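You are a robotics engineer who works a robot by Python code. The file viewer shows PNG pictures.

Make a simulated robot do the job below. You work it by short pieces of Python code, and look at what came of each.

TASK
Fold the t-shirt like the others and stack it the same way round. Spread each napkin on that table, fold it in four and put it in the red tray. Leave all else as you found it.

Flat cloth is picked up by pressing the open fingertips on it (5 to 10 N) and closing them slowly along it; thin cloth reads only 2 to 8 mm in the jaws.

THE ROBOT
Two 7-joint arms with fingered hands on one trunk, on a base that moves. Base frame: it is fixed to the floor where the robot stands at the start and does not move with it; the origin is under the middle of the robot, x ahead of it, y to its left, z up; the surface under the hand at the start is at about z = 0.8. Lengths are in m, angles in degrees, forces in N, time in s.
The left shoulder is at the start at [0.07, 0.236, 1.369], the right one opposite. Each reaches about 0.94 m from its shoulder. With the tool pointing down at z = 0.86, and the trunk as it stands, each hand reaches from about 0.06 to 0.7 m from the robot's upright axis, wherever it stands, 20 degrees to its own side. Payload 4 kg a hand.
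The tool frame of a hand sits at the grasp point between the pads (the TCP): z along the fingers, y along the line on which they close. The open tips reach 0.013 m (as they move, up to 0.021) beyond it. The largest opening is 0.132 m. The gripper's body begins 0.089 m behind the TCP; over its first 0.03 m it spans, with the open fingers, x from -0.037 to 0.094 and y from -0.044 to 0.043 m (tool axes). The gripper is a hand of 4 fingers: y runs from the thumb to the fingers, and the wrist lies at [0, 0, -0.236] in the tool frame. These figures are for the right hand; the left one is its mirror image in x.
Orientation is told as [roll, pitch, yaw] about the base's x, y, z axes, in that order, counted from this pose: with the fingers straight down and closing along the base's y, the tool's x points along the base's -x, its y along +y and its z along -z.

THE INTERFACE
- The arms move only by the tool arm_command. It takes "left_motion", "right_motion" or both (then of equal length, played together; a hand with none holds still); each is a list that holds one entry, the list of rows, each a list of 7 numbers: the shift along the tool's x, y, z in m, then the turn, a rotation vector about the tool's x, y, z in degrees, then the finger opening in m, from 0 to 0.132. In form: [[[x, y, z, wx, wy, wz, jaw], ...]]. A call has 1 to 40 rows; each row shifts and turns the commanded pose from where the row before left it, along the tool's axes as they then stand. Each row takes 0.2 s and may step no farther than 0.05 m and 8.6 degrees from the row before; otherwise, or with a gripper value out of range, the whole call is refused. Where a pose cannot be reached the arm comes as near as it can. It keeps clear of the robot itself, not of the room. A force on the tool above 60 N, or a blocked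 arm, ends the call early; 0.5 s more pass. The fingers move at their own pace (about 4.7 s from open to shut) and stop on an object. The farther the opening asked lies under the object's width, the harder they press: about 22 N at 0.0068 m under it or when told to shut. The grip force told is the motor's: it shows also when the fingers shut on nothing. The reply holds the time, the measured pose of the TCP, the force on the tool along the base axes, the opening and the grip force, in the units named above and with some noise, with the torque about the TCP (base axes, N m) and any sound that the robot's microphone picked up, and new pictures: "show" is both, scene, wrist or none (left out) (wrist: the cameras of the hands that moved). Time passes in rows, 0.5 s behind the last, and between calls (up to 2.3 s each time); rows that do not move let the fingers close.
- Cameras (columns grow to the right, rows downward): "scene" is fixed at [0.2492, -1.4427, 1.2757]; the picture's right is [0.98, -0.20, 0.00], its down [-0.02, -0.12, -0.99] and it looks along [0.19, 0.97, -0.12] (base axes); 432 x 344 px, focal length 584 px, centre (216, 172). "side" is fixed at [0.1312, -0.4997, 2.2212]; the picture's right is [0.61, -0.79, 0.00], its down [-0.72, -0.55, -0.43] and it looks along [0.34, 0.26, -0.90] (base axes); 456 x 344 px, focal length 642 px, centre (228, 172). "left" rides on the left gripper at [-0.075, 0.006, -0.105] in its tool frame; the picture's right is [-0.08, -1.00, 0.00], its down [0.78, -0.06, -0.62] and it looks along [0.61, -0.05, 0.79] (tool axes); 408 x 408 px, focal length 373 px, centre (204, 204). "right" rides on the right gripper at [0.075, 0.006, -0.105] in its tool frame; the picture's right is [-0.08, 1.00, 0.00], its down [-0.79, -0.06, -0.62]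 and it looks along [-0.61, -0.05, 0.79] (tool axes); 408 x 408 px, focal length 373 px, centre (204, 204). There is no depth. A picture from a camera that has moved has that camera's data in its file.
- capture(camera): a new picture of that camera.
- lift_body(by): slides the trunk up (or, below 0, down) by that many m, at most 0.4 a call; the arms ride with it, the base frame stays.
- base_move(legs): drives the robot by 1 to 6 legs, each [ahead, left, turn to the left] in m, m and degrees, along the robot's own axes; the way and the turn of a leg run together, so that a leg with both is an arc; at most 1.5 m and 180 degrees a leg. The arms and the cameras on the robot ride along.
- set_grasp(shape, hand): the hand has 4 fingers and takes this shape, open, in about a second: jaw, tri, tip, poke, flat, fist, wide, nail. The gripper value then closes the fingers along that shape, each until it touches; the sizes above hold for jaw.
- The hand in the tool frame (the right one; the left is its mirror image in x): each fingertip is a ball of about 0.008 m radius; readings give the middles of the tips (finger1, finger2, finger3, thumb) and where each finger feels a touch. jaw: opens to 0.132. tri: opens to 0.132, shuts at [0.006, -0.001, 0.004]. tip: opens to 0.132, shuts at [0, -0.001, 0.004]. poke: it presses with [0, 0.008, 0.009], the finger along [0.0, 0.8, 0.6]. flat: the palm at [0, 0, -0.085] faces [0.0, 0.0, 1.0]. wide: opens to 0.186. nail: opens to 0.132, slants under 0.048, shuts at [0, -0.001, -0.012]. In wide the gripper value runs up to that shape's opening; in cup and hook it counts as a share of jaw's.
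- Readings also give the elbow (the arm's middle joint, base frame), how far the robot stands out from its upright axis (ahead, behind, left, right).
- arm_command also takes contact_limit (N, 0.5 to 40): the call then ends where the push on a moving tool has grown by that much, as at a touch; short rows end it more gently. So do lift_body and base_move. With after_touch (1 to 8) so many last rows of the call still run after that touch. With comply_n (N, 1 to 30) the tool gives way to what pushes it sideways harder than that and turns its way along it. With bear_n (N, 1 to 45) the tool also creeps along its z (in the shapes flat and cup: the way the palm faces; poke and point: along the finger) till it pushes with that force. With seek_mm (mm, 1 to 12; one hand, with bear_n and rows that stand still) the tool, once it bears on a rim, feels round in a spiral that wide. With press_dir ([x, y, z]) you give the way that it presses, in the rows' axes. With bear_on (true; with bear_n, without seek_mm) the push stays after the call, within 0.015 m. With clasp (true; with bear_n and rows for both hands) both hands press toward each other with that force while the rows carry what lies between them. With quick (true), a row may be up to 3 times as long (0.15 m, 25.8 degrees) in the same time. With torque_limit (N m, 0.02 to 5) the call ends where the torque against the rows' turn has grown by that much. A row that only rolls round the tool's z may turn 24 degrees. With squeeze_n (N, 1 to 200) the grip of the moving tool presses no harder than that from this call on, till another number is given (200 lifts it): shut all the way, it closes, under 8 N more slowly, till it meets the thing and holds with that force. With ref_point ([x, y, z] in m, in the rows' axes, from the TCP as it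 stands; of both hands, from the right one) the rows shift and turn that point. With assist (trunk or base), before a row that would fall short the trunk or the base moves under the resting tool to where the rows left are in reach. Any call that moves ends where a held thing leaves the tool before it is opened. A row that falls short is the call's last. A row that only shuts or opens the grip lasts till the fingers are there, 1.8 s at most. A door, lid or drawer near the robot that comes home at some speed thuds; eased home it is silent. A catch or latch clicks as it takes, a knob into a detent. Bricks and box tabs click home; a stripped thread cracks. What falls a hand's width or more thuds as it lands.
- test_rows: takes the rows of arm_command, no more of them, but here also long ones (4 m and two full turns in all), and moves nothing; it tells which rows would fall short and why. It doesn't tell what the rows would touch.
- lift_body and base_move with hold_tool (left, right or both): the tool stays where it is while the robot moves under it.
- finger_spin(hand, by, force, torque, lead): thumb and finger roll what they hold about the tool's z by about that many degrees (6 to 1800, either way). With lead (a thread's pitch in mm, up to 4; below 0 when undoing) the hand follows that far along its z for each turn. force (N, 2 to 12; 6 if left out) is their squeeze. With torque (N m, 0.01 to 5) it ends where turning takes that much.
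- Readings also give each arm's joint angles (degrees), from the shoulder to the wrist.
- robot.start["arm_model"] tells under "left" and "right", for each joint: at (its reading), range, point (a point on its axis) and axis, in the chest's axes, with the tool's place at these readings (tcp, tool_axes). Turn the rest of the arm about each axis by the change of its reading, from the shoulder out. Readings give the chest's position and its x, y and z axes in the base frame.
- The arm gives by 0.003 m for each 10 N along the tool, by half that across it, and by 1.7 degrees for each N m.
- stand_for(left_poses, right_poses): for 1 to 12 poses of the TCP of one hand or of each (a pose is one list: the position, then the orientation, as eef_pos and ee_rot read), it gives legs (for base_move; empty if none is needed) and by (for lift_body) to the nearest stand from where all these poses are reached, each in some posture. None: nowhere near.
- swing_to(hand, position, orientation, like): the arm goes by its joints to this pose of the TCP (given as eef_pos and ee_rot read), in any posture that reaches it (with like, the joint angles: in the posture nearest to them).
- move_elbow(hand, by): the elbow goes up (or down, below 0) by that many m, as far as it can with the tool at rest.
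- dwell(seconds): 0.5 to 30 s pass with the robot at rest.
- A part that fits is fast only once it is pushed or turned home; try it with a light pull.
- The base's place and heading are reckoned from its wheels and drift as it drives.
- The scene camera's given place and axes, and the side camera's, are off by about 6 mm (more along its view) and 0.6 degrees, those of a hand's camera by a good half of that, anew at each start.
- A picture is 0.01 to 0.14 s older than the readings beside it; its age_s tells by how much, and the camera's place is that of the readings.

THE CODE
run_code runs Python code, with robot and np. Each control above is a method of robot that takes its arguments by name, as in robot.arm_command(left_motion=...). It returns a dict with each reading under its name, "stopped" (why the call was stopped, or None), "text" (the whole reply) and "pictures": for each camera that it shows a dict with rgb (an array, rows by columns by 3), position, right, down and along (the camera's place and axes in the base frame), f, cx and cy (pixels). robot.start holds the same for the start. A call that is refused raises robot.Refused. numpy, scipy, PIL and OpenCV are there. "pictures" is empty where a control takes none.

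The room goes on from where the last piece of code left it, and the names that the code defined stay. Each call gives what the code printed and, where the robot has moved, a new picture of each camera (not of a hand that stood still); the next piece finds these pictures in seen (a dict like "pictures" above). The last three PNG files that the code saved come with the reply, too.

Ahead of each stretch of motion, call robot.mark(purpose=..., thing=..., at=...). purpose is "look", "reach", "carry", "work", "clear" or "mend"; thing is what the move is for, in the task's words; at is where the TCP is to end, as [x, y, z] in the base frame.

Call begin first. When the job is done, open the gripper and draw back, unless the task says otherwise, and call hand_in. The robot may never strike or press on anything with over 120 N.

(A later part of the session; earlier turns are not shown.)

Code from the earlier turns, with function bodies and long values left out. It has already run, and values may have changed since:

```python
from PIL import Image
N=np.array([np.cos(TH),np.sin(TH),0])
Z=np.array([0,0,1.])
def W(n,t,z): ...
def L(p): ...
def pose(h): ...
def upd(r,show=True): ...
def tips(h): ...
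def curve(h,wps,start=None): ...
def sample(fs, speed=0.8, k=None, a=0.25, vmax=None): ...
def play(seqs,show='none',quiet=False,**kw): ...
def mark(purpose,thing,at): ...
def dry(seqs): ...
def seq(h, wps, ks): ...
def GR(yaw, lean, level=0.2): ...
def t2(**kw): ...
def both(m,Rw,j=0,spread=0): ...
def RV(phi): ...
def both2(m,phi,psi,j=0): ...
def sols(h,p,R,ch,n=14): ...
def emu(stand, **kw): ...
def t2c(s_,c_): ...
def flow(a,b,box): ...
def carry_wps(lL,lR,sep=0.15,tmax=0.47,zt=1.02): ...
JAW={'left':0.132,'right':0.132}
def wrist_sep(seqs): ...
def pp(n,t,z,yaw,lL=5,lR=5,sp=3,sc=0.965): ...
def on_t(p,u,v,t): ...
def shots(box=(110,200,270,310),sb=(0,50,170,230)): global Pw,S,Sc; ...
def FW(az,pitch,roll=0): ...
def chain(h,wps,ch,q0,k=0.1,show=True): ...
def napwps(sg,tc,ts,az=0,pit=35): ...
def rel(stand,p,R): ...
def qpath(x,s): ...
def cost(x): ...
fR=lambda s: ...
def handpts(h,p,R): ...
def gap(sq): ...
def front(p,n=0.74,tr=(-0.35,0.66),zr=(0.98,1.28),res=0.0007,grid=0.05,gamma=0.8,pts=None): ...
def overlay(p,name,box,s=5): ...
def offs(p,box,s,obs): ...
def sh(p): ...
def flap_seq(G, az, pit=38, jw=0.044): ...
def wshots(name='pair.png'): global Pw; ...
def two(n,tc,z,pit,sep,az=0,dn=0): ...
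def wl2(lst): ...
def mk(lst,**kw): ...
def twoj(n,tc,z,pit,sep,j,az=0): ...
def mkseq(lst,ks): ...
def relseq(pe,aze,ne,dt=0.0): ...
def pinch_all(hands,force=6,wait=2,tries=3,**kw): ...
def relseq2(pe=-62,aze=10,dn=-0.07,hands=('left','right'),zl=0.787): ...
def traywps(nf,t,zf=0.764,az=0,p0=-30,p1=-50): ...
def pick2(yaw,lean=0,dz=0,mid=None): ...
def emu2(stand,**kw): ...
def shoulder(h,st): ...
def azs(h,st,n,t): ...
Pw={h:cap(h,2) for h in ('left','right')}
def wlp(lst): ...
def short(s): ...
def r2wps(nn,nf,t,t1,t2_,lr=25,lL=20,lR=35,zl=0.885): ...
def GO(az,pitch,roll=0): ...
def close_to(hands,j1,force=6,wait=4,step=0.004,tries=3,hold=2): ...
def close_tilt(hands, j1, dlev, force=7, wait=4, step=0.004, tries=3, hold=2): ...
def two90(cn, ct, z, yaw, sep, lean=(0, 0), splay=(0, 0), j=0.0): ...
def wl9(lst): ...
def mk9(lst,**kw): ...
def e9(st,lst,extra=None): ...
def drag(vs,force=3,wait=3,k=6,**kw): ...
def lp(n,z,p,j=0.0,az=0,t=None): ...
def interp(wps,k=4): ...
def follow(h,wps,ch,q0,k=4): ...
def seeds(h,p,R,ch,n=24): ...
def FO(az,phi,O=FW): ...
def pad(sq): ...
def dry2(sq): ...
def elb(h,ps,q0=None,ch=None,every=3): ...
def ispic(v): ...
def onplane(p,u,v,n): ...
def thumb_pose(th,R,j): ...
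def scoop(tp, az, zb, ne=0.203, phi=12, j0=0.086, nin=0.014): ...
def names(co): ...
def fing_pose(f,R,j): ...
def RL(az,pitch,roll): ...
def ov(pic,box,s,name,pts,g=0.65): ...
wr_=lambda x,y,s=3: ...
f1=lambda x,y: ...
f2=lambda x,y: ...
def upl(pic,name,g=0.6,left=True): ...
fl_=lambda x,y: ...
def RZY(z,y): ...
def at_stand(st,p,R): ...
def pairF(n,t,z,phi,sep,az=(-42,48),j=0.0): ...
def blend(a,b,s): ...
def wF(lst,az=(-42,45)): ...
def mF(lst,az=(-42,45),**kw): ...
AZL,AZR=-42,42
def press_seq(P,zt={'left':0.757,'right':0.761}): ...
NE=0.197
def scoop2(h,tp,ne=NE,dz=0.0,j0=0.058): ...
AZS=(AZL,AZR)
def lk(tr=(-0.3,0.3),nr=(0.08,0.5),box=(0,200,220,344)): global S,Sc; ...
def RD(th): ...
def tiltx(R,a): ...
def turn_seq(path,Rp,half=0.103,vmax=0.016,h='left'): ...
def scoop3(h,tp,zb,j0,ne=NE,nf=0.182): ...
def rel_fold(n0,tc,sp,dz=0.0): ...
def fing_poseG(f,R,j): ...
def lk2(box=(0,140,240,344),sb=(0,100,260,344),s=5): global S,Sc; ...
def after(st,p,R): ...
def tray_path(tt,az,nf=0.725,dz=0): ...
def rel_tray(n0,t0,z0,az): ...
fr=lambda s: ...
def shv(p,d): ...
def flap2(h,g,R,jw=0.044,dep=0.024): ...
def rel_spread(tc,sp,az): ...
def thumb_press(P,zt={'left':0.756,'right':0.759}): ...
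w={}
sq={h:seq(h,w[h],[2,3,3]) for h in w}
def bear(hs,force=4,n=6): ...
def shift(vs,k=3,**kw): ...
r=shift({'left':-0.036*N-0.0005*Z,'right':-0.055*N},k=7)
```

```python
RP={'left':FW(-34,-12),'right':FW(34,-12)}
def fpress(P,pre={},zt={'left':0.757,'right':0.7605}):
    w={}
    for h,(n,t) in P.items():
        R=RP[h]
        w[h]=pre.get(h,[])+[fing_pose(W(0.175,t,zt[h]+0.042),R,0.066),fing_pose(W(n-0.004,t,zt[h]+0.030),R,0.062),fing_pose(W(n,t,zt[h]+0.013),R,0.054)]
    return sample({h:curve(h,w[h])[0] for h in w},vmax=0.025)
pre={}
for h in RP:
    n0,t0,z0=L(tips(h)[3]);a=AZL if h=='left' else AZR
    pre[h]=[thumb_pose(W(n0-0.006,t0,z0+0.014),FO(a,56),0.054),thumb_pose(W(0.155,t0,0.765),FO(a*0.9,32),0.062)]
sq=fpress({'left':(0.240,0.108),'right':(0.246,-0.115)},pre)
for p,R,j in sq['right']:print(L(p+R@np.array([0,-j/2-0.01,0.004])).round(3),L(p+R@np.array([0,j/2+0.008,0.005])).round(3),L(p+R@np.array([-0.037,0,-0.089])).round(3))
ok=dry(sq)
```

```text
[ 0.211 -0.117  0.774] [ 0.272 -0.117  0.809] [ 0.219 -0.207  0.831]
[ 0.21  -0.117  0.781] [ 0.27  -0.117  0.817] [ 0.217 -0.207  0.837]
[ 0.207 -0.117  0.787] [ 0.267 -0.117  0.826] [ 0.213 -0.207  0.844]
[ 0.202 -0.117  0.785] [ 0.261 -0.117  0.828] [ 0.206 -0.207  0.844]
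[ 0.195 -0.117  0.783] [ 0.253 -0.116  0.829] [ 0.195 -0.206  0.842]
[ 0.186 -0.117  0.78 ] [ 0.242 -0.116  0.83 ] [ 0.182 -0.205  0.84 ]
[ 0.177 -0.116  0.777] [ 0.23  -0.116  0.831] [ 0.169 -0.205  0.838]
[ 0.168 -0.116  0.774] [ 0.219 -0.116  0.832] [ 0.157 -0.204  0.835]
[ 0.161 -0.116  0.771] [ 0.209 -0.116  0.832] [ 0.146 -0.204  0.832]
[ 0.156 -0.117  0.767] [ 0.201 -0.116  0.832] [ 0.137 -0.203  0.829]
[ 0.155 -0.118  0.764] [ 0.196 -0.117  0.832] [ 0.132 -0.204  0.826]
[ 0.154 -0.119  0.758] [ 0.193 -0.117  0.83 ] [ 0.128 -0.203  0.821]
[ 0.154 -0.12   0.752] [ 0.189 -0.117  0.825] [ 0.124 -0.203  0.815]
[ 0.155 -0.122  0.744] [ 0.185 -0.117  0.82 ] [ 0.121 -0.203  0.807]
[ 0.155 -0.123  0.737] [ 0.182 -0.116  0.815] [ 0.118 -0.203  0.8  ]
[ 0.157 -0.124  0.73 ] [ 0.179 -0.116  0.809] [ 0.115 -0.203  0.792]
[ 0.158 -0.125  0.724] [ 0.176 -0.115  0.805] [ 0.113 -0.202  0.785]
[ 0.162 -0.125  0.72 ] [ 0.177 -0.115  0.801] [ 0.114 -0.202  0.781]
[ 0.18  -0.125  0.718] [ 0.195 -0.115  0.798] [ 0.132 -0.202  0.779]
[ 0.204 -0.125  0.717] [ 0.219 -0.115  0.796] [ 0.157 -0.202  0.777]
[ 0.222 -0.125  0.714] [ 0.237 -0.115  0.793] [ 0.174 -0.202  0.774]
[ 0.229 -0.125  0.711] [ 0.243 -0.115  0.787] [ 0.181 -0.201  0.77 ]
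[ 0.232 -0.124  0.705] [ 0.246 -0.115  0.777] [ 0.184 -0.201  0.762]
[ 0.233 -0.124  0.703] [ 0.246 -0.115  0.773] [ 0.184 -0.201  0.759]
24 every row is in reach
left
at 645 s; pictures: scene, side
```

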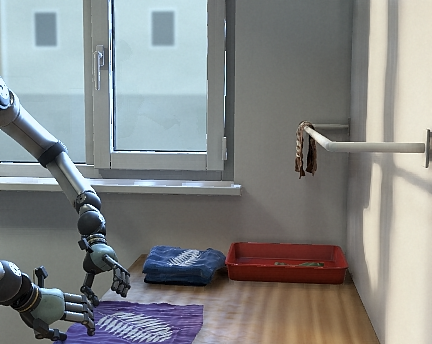

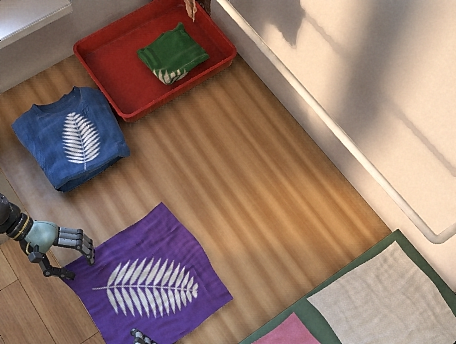

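```python
mark('mend','purple napkin: press near its edge with the pads',sq['left'][-1][0])
r=play(sq)
if not r['stopped']:
    r=bear(['left','right'],3.5,5)
    for h in RP:print(L(tips(h)).round(3))
```

```text
left ntz [0.2279 0.1145 0.7341] rpy [77.6, 0.3, -141.2] F [2.0, -0.5, -2.2] w 0.0538 gf 0.0 q [-1, 44, -71, 88, 37, 15, 36]
right ntz [ 0.2328 -0.1228  0.737 ] rpy [77.8, 0.2, -72.8] F [1.1, -2.8, -1.1] w 0.0531 gf 0.0 q [23, 40, -110, 84, 61, 1, 50]
clock 650.1 base [-0.1902, 0.033, -16.5] chest z 1.3021
left ntz [0.2283 0.1147 0.7289] rpy [78.0, 0.3, -141.1] F [1.1, 0.9, 4.0] w 0.0554 gf 0.0 q [-1, 43, -71, 86, 38, 16, 37]
right ntz [ 0.2329 -0.1233  0.7327] rpy [78.0, 0.1, -72.9] F [0.2, -2.7, 3.1] w 0.0558 gf 0.0 q [22, 40, -109, 83, 62, 1, 50]
clock 651.6 base [-0.1903, 0.0331, -16.5] chest z 1.3022
[[0.226 0.088 0.763]
 [0.239 0.108 0.763]
 [0.252 0.126 0.764]
 [0.224 0.118 0.693]]
[[ 0.23  -0.097  0.767]
 [ 0.244 -0.116  0.767]
 [ 0.255 -0.136  0.767]
 [ 0.229 -0.127  0.695]]
at 652 s; pictures: scene, right, left, side
```

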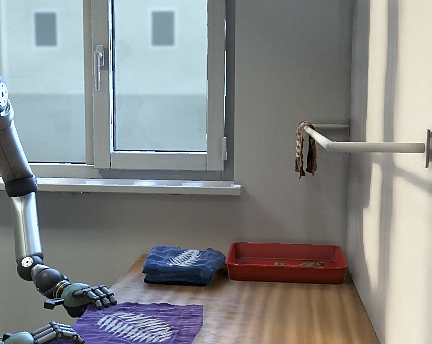

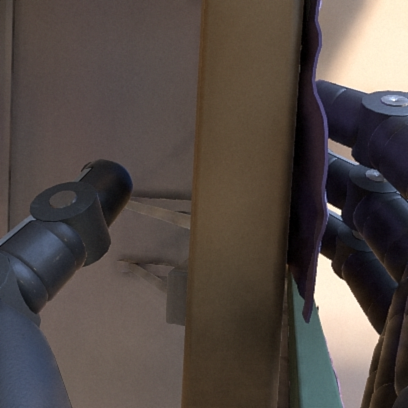

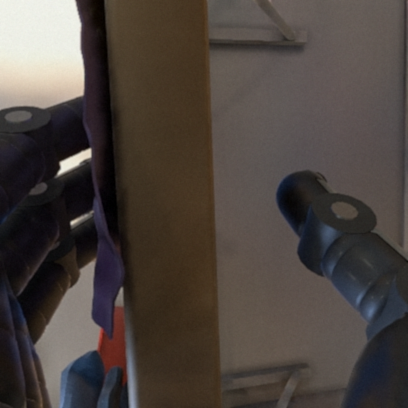

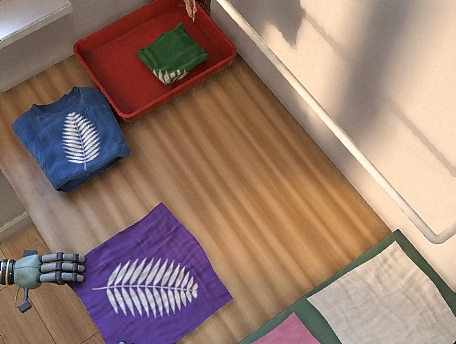

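```python
mark('work','purple napkin: slide its edge over the table edge',pose('left')[0]-0.034*N)
r=drag({'left':-0.034*N,'right':-0.039*N},force=3.5,wait=1,k=6)
for h in RP:print(L(tips(h)).round(3))
lk(nr=(0.15,0.6))
def fr2(tl=(0.0,0.2),trr=(-0.2,0.0),n=0.192):
    a=front(Pw['left'],n=n,tr=tl,zr=(0.68,0.80),res=0.00025,grid=0.02,gamma=0.6)
    b=front(Pw['right'],n=n,tr=trr,zr=(0.68,0.80),res=0.00025,grid=0.02,gamma=0.6)
    Image.fromarray(np.hstack([a,b])).save('o2.png')
```

```text
left ntz [0.1956 0.1151 0.731 ] rpy [77.9, 0.4, -141.1] F [3.1, -0.8, 3.7] w 0.0528 gf 0.0 q [-4, 44, -71, 89, 40, 17, 35]
right ntz [ 0.1939 -0.1225  0.7339] rpy [78.0, 0.1, -72.9] F [2.1, -3.3, 3.2] w 0.0541 gf 0.0 q [19, 40, -110, 85, 65, 2, 47]
clock 653.5 base [-0.1903, 0.0331, -16.5] chest z 1.3021
[[0.192 0.09  0.761]
 [0.206 0.108 0.764]
 [0.219 0.126 0.764]
 [0.192 0.118 0.695]]
[[ 0.19  -0.097  0.766]
 [ 0.204 -0.116  0.766]
 [ 0.217 -0.135  0.767]
 [ 0.19  -0.126  0.697]]
at 655 s; pictures: scene, right, left, side, o_side.png, scene_c.png, pair.png
```

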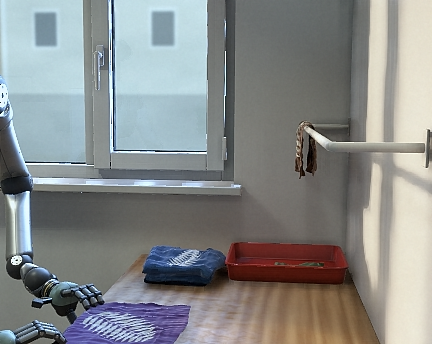

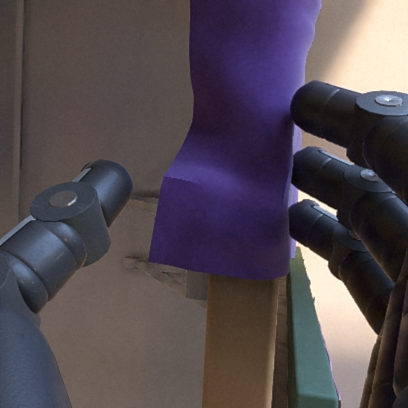

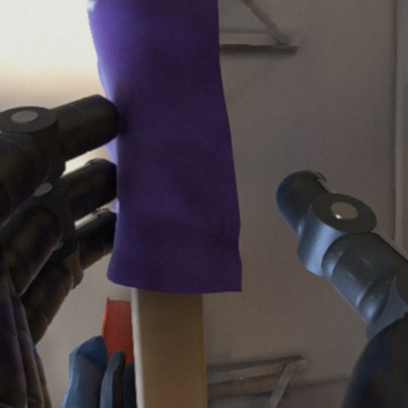

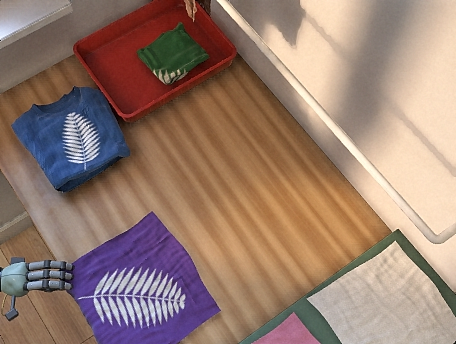

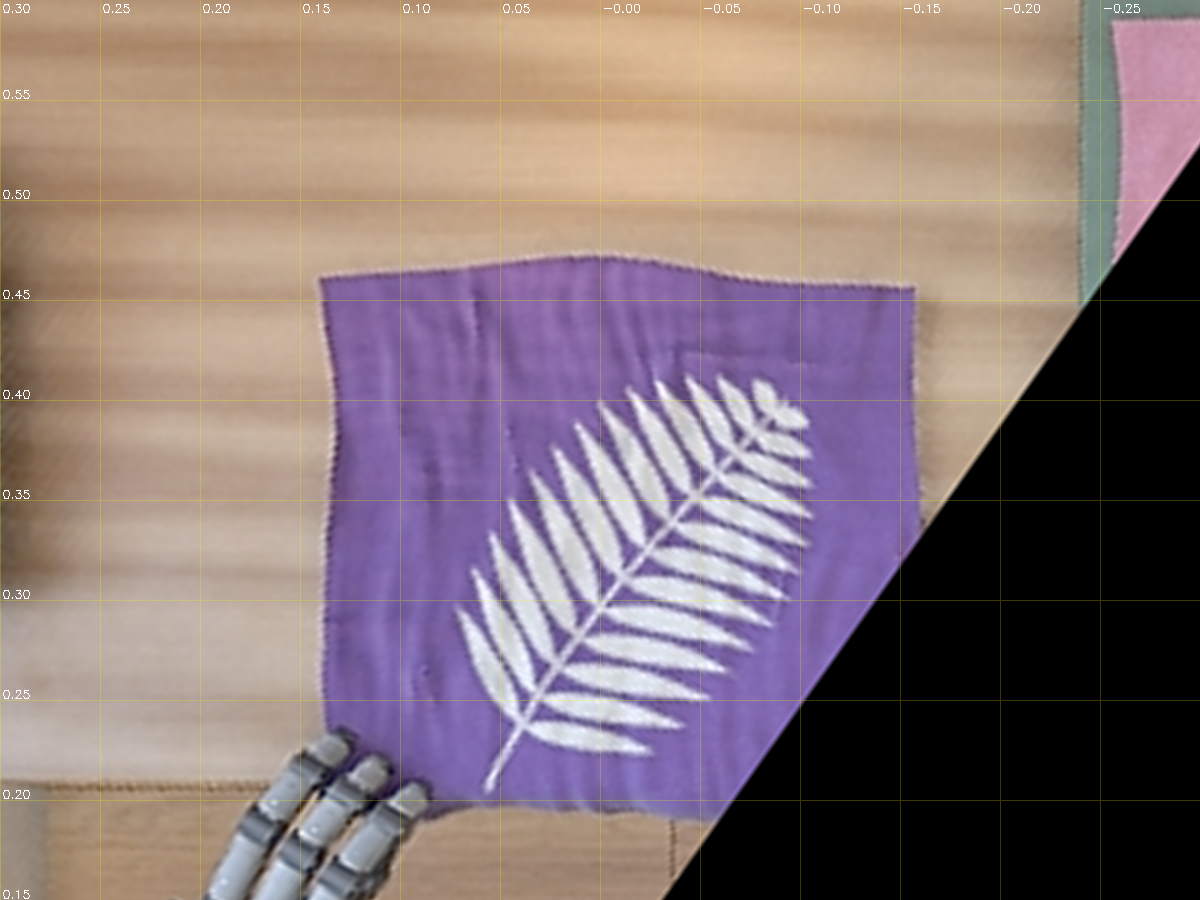

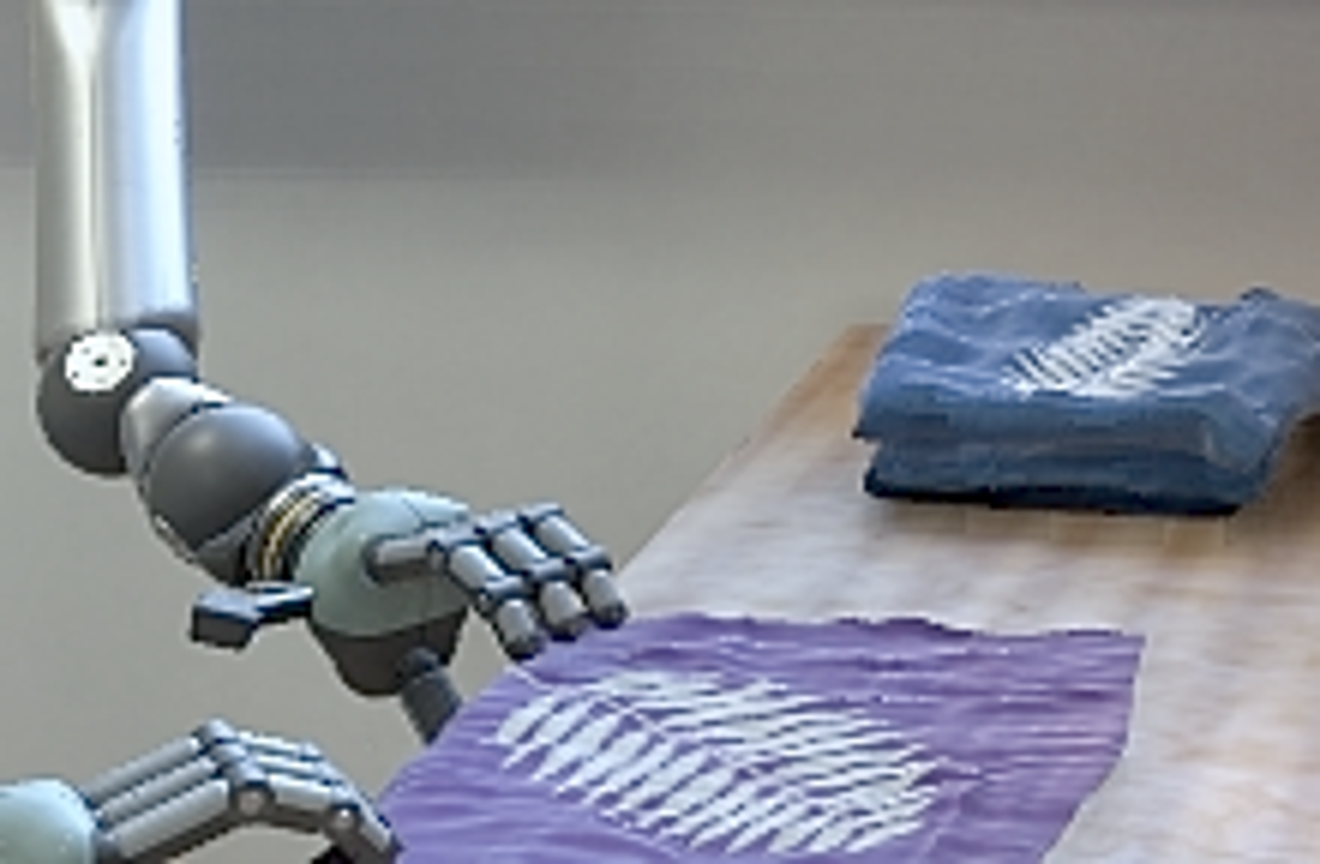

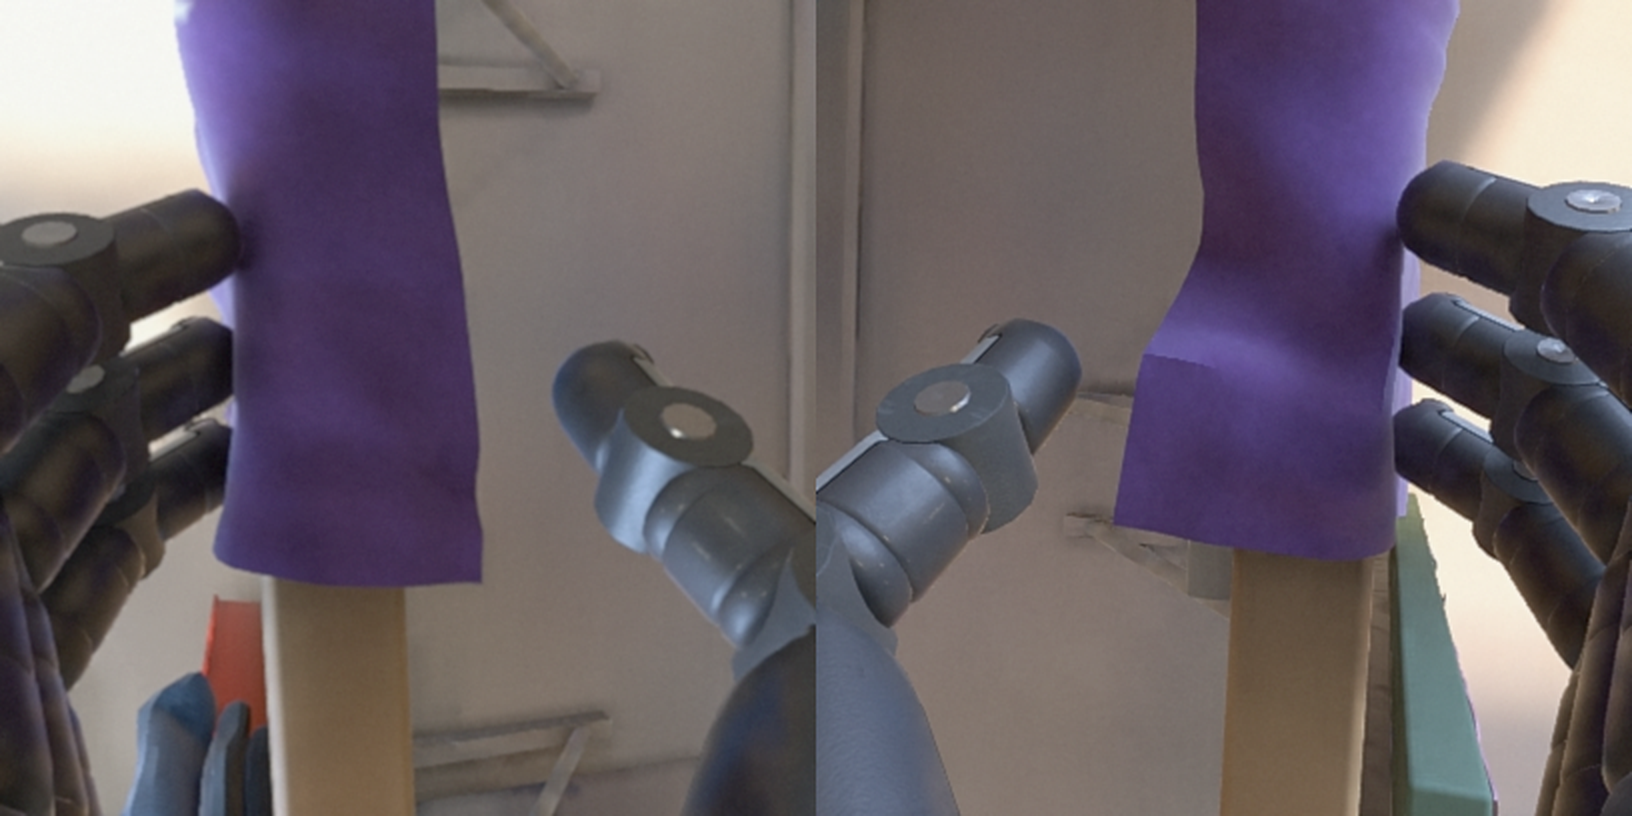

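```python
fr2()
```

```text
at 655 s; pictures: o2.png
```

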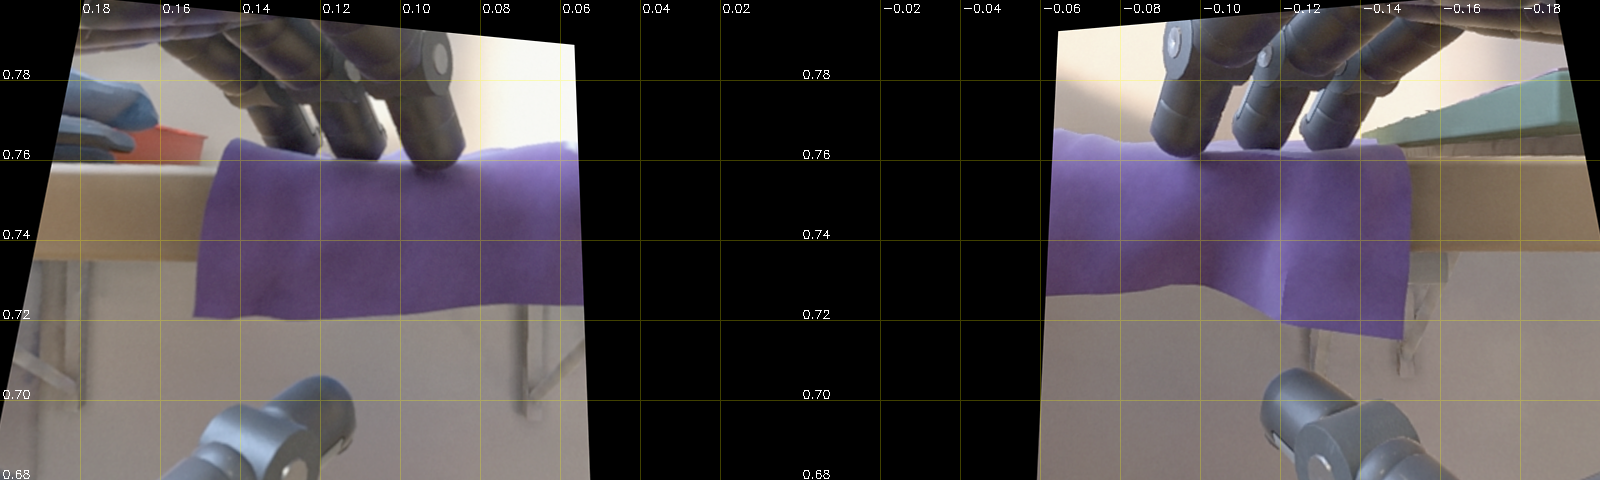

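```python
def scoop4(h,tp,nf=0.185,ne=NE):
    a=AZL if h=='left' else AZR;R=FO(a,12);n0,t0,z0=L(tips(h)[3])
    k=[(ne+0.011,0.708,0.056),(ne+0.009,0.720,0.052),(ne-0.007,0.727,0.046),(nf-0.002,0.742,0.034),(nf,0.755,0.022)]
    w=[thumb_pose(W(n0+0.002,t0,0.704),RP[h],0.058)]+[thumb_pose(W(n,tp,z),R,j) for n,z,j in k]
    return seq(h,w,[2,2,2,3,3,3])
sq={'left':scoop4('left',0.117),'right':scoop4('right',-0.121)}
if dry(sq):
    mark('reach','purple napkin: thumbs under its near corners',sq['left'][-1][0])
    r=play(sq,contact_limit=12);lk(nr=(0.1,0.55))
```

```text
15 every row is in reach
left 
left ntz [0.1856 0.1193 0.7732] rpy [80.8, -8.0, -148.5] F [2.6, -0.1, -2.5] w 0.0241 gf 0.1 q [-3, 52, -71, 96, 34, 23, 43]
right ntz [ 0.1858 -0.1237  0.774 ] rpy [80.6, 7.8, -65.8] F [1.1, -2.7, -1.3] w 0.0241 gf 0.0 q [24, 48, -113, 93, 60, 9, 53]
clock 659.8 base [-0.1902, 0.033, -16.5] chest z 1.3014
at 660 s; pictures: scene, right, left, side, o_side.png, scene_c.png, pair.png
```

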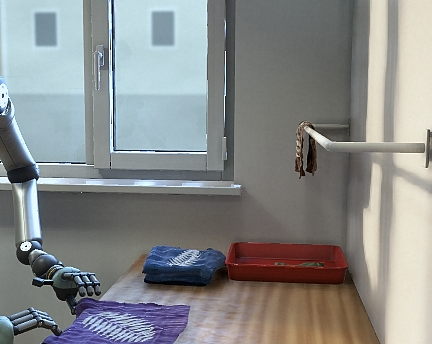

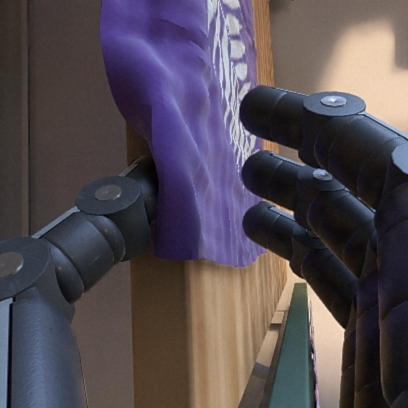

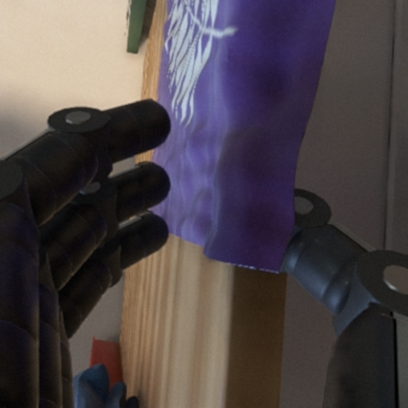

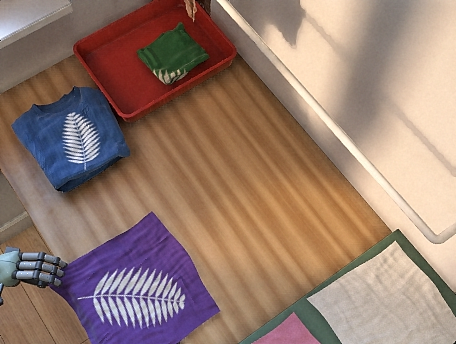

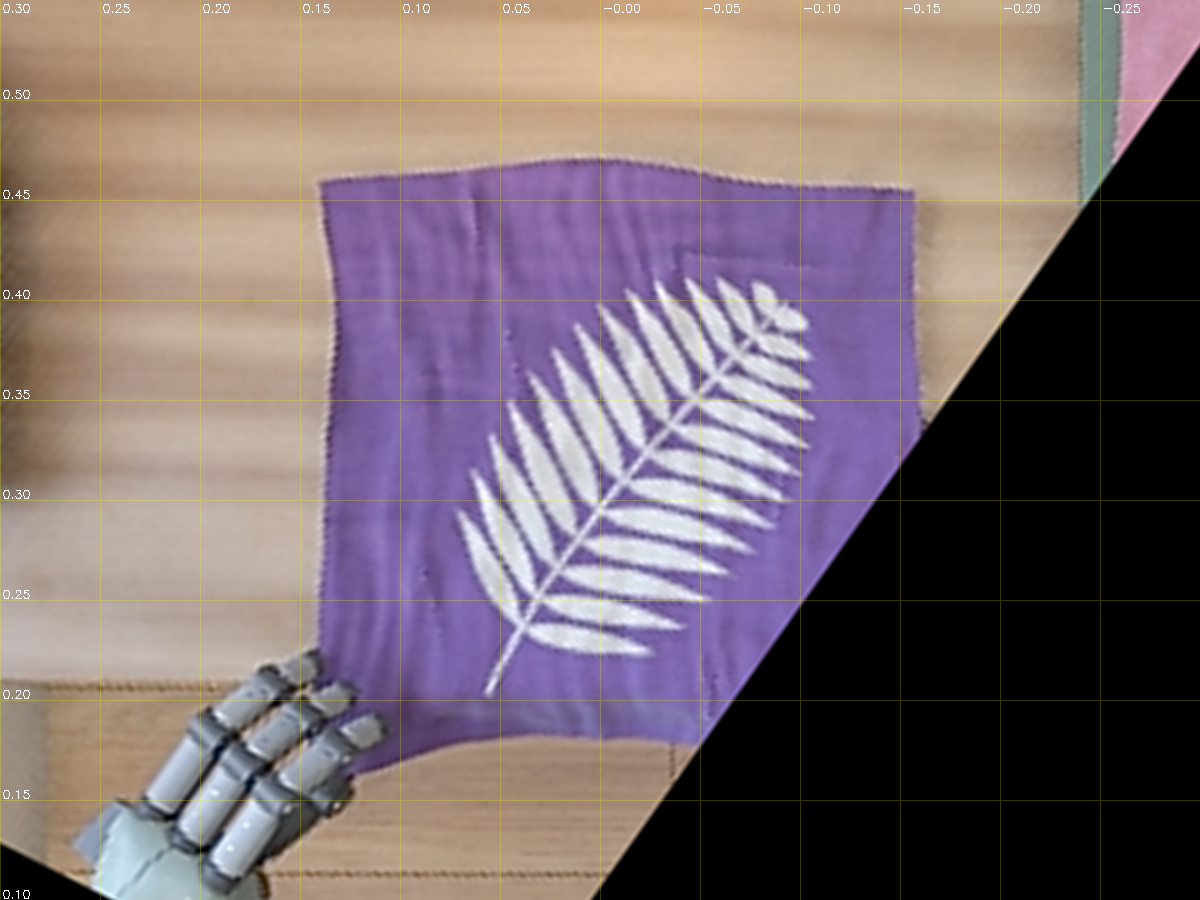

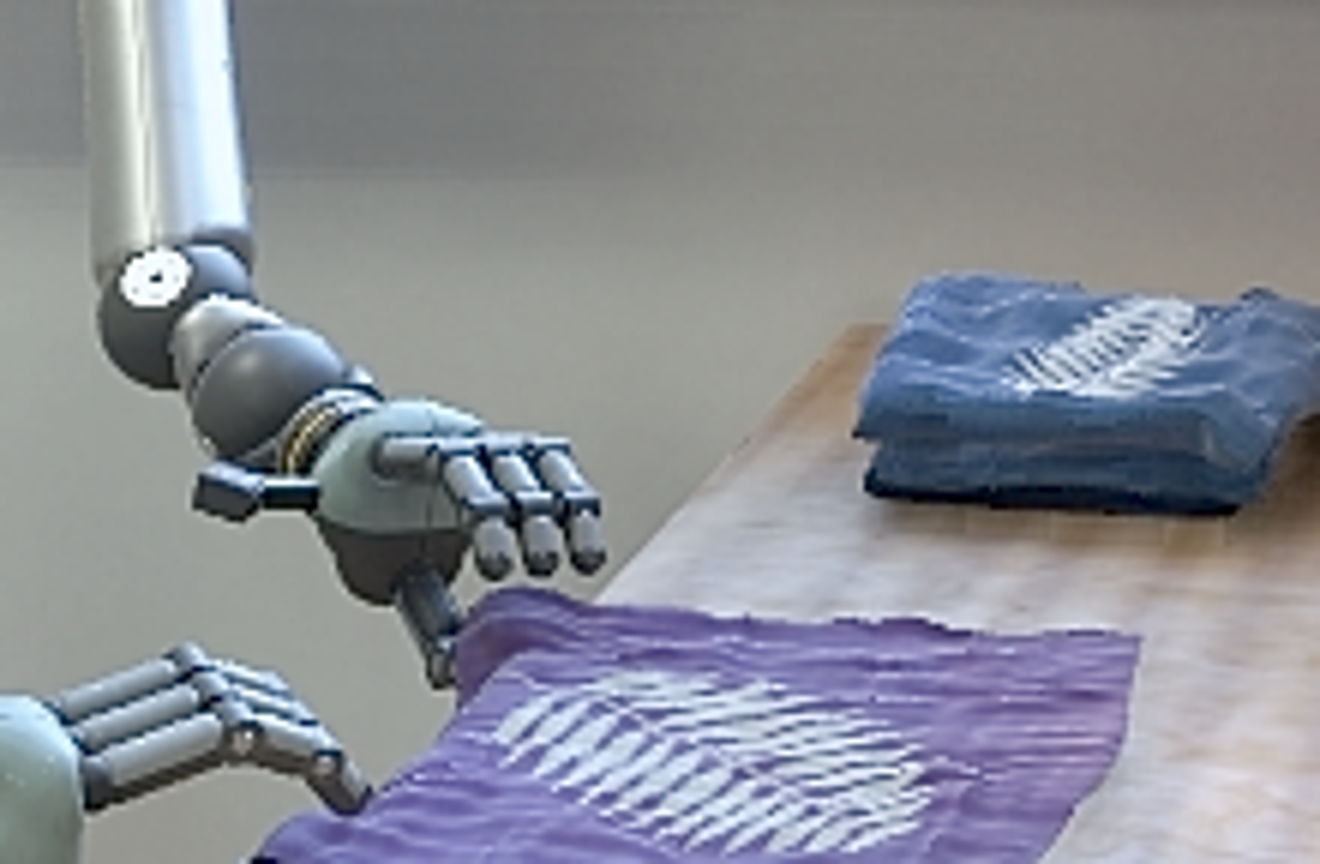

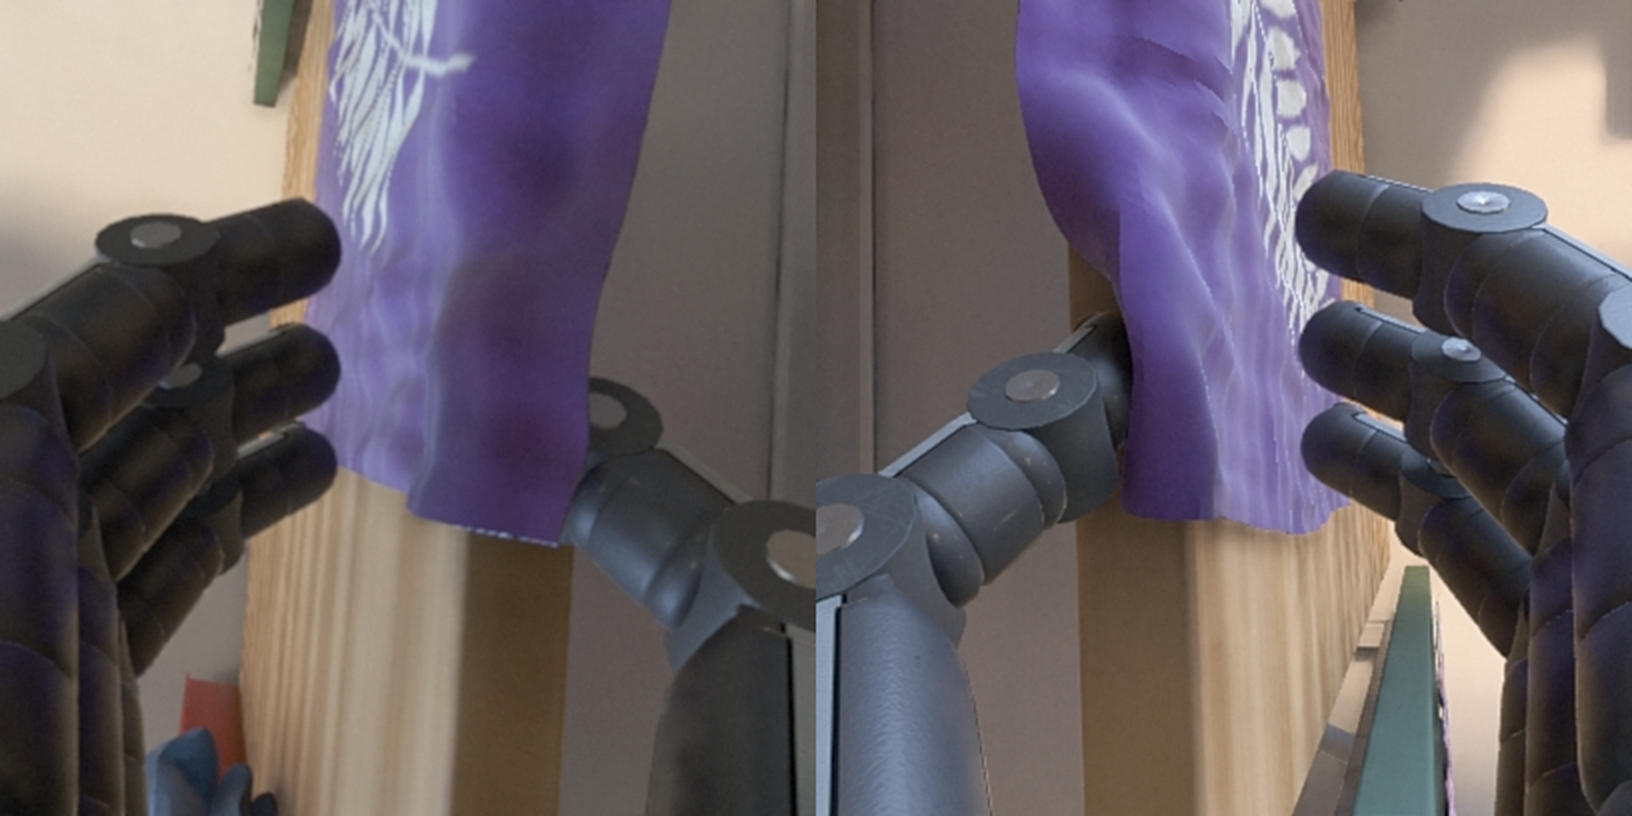

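```python
tc=-0.002;sp=0.243
w=wF([(0.185,tc,0.770,12,sp,0.0)],AZS)
sq={h:seq(h,w[h]+w[h],[5,4]) for h in w}
mark('reach','purple napkin: pinch its near corners',W(0.185,tc,0.77))
r=play(sq,squeeze_n=8);print(r['left_fingertips'],r['right_fingertips'])
if max(r['left_grip_width'],r['right_grip_width'])<0.003:
    tc=-0.004;sp=0.241
    sq=mF([(0.172,tc,.805,26,sp),(0.15,tc,.852,50,sp),(0.146,tc,.873,64,sp),(0.165,tc,.882,80,sp),(0.21,tc-0.002,0.878,100,sp),(0.255,tc-0.003,0.85,122,sp)],AZS,vmax=0.018)
    if dry(sq):
        mark('work','purple napkin: first fold',W(0.285,tc,0.80))
        r=play(sq)
lk(nr=(0.1,0.45))
```

```text
left ntz [0.1846 0.1191 0.7703] rpy [81.2, -8.3, -148.5] F [2.4, -0.3, -2.3] w 0.0 gf 8.0 q [-4, 51, -70, 95, 34, 24, 43]
right ntz [ 0.1854 -0.1239  0.771 ] rpy [81.0, 8.2, -65.8] F [0.9, -3.2, 1.0] w 0.0 gf 8.3 q [23, 47, -112, 92, 61, 10, 54]
clock 662.5 base [-0.1902, 0.033, -16.5] chest z 1.3014
[[-0.0229, 0.0023, 0.0037], [-0.0003, 0.0067, 0.0074], [0.0221, 0.0022, 0.0043], [0.0004, -0.0095, 0.0049]] [[0.0225, -0.0031, 0.0037], [-0.0003, 0.0091, 0.0074], [-0.0232, 0.002, 0.0046], [-0.0003, -0.0082, 0.005]]
19 every row is in reach
left 
left ntz [0.255  0.1131 0.8494] rpy [-39.9, -34.3, -82.2] F [2.2, 1.2, -1.6] w 0.0 gf 8.3 q [59, 40, -78, 74, -76, 31, 130]
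right ntz [ 0.2548 -0.1279  0.8495] rpy [-39.8, 34.9, -132.7] F [-0.5, 0.8, -1.4] w 0.0 gf 7.8 q [72, 42, -104, 82, -52, 40, 146]
clock 667.0 base [-0.1902, 0.033, -16.5] chest z 1.3011
at 667 s; pictures: scene, right, left, side, o_side.png, scene_c.png, pair.png
```

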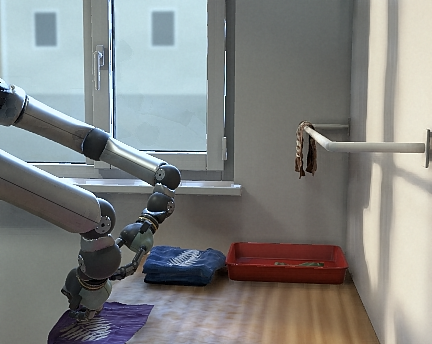

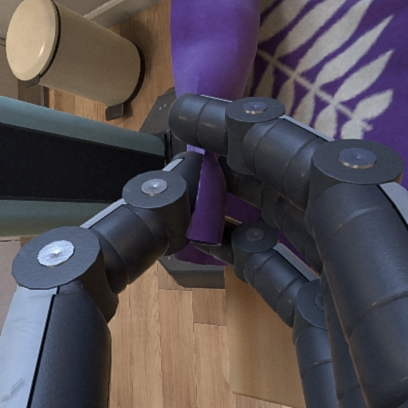

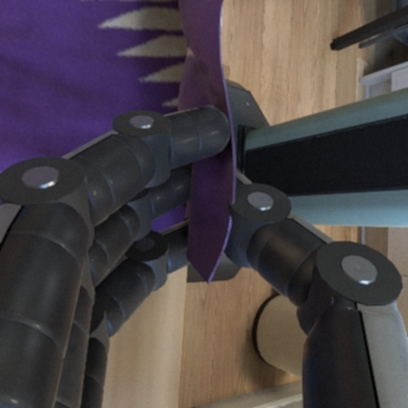

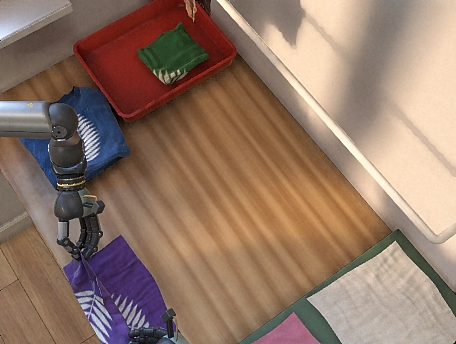

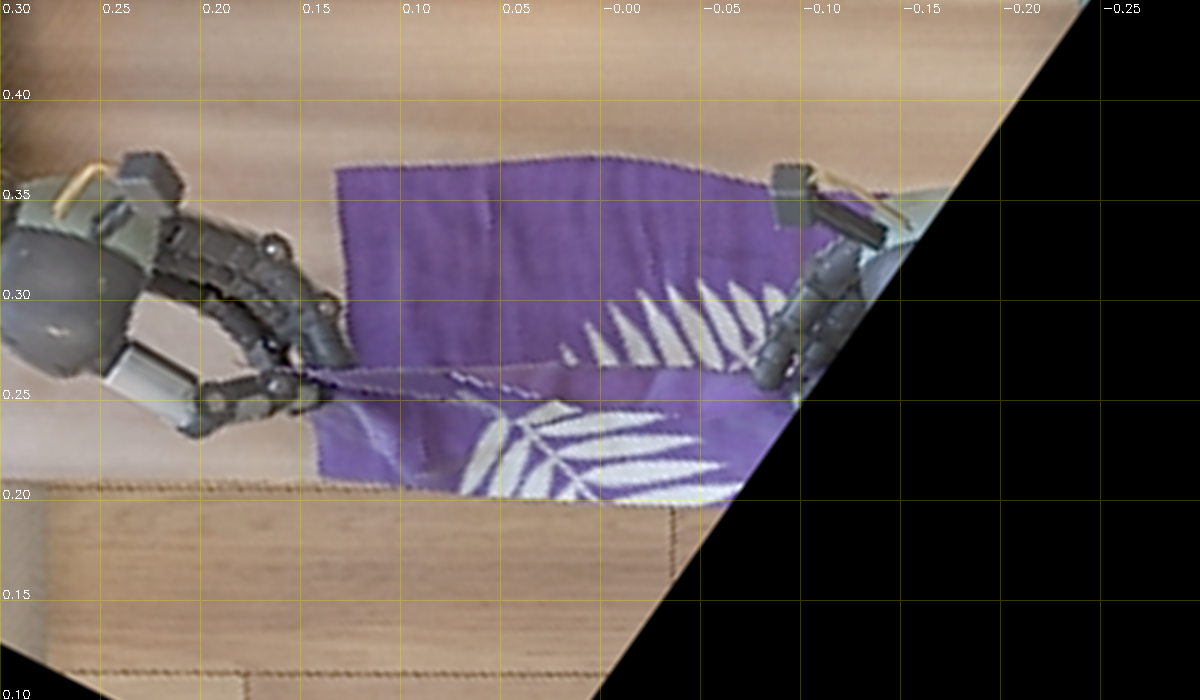

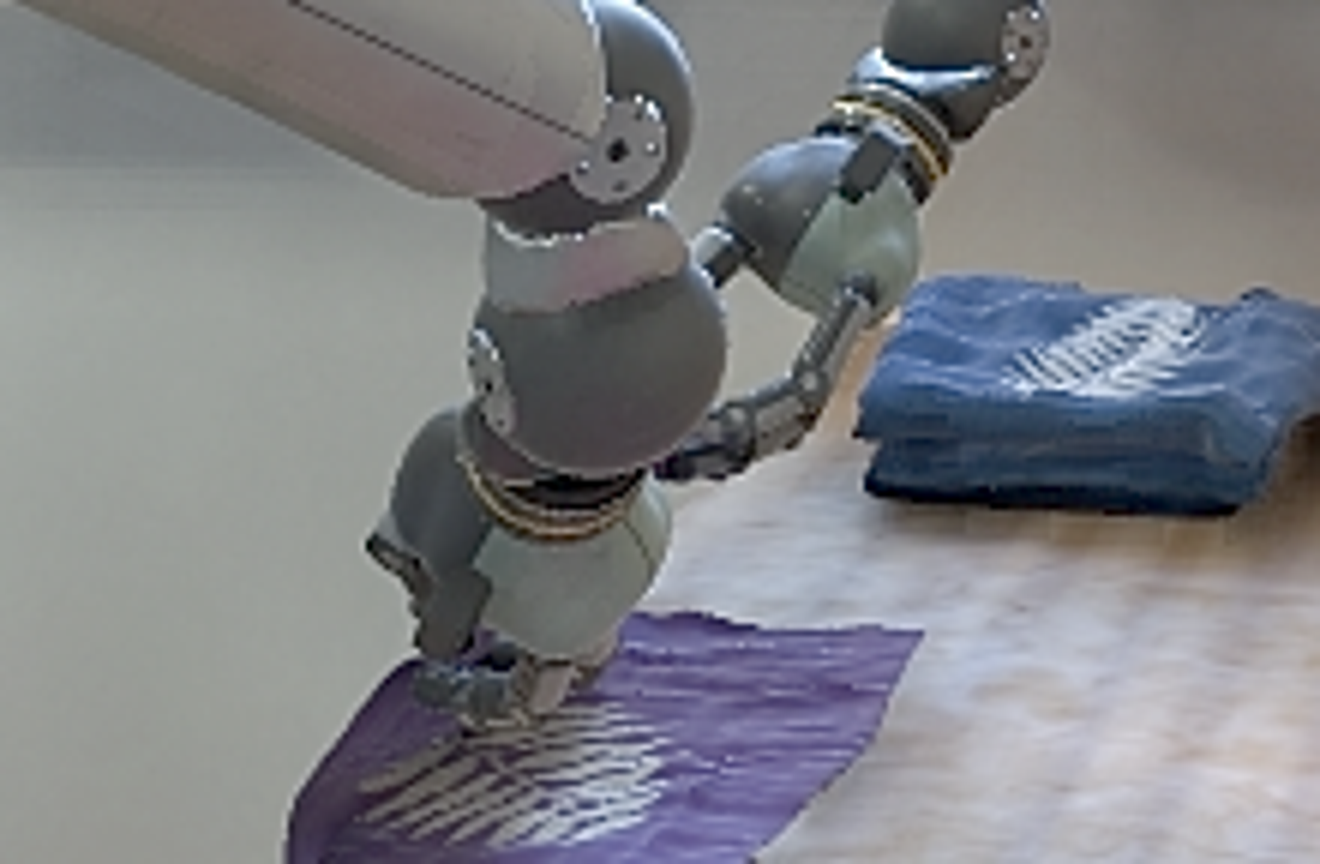

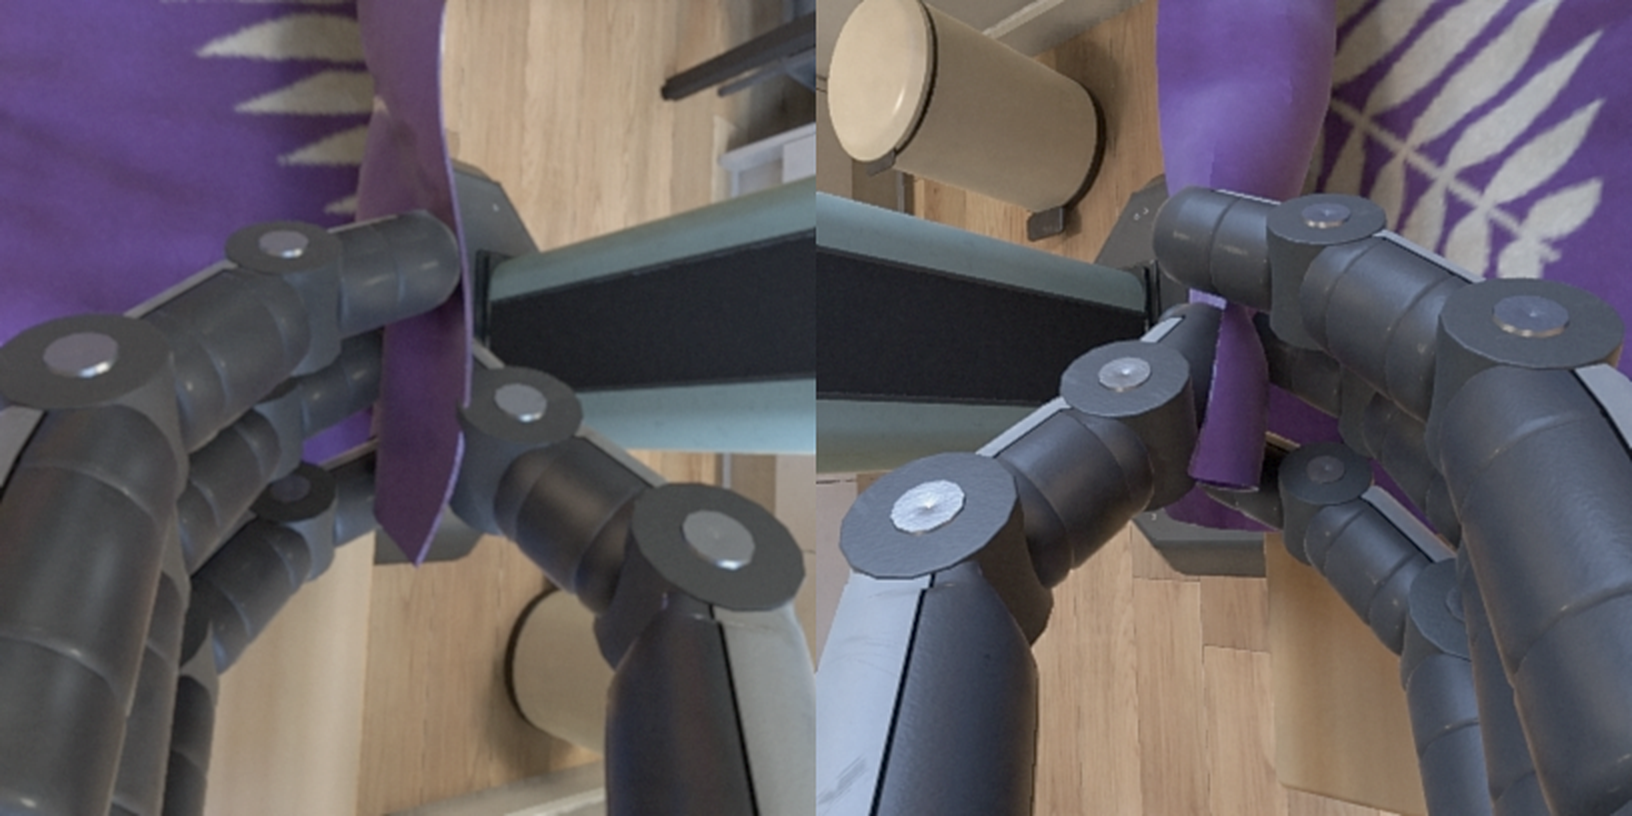

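```python
def skew(w,dn):  # left further by dn/2, right nearer by dn/2
    return {h:[(p+(dn/2 if h=='left' else -dn/2)*N,R,j) for p,R,j in w[h]] for h in w}
tc=-0.011
w=skew(wF([(0.29,tc,0.825,130,sp),(0.307,tc,0.801,134,sp)],AZS),0.008)
sq=sample({h:curve(h,w[h])[0] for h in w},vmax=0.016)
if dry(sq):
    mark('work','purple napkin: first fold',W(0.307,tc,0.80))
    r=play(sq)
lk(nr=(0.1,0.45))
```

```text
6 every row is in reach
left 
left ntz [0.3114 0.1094 0.8002] rpy [-52.4, -29.1, -75.0] F [2.4, 1.2, -1.2] w 0.0 gf 8.1 q [69, 10, -133, 27, -57, 84, 133]
right ntz [ 0.3033 -0.1317  0.8003] rpy [-52.5, 28.5, -139.4] F [-0.8, 1.0, -1.4] w 0.0 gf 7.6 q [71, 17, -125, 40, -53, 73, 141]
clock 669.4 base [-0.1902, 0.0331, -16.5] chest z 1.3018
at 670 s; pictures: scene, right, left, side, o_side.png, scene_c.png, pair.png
```

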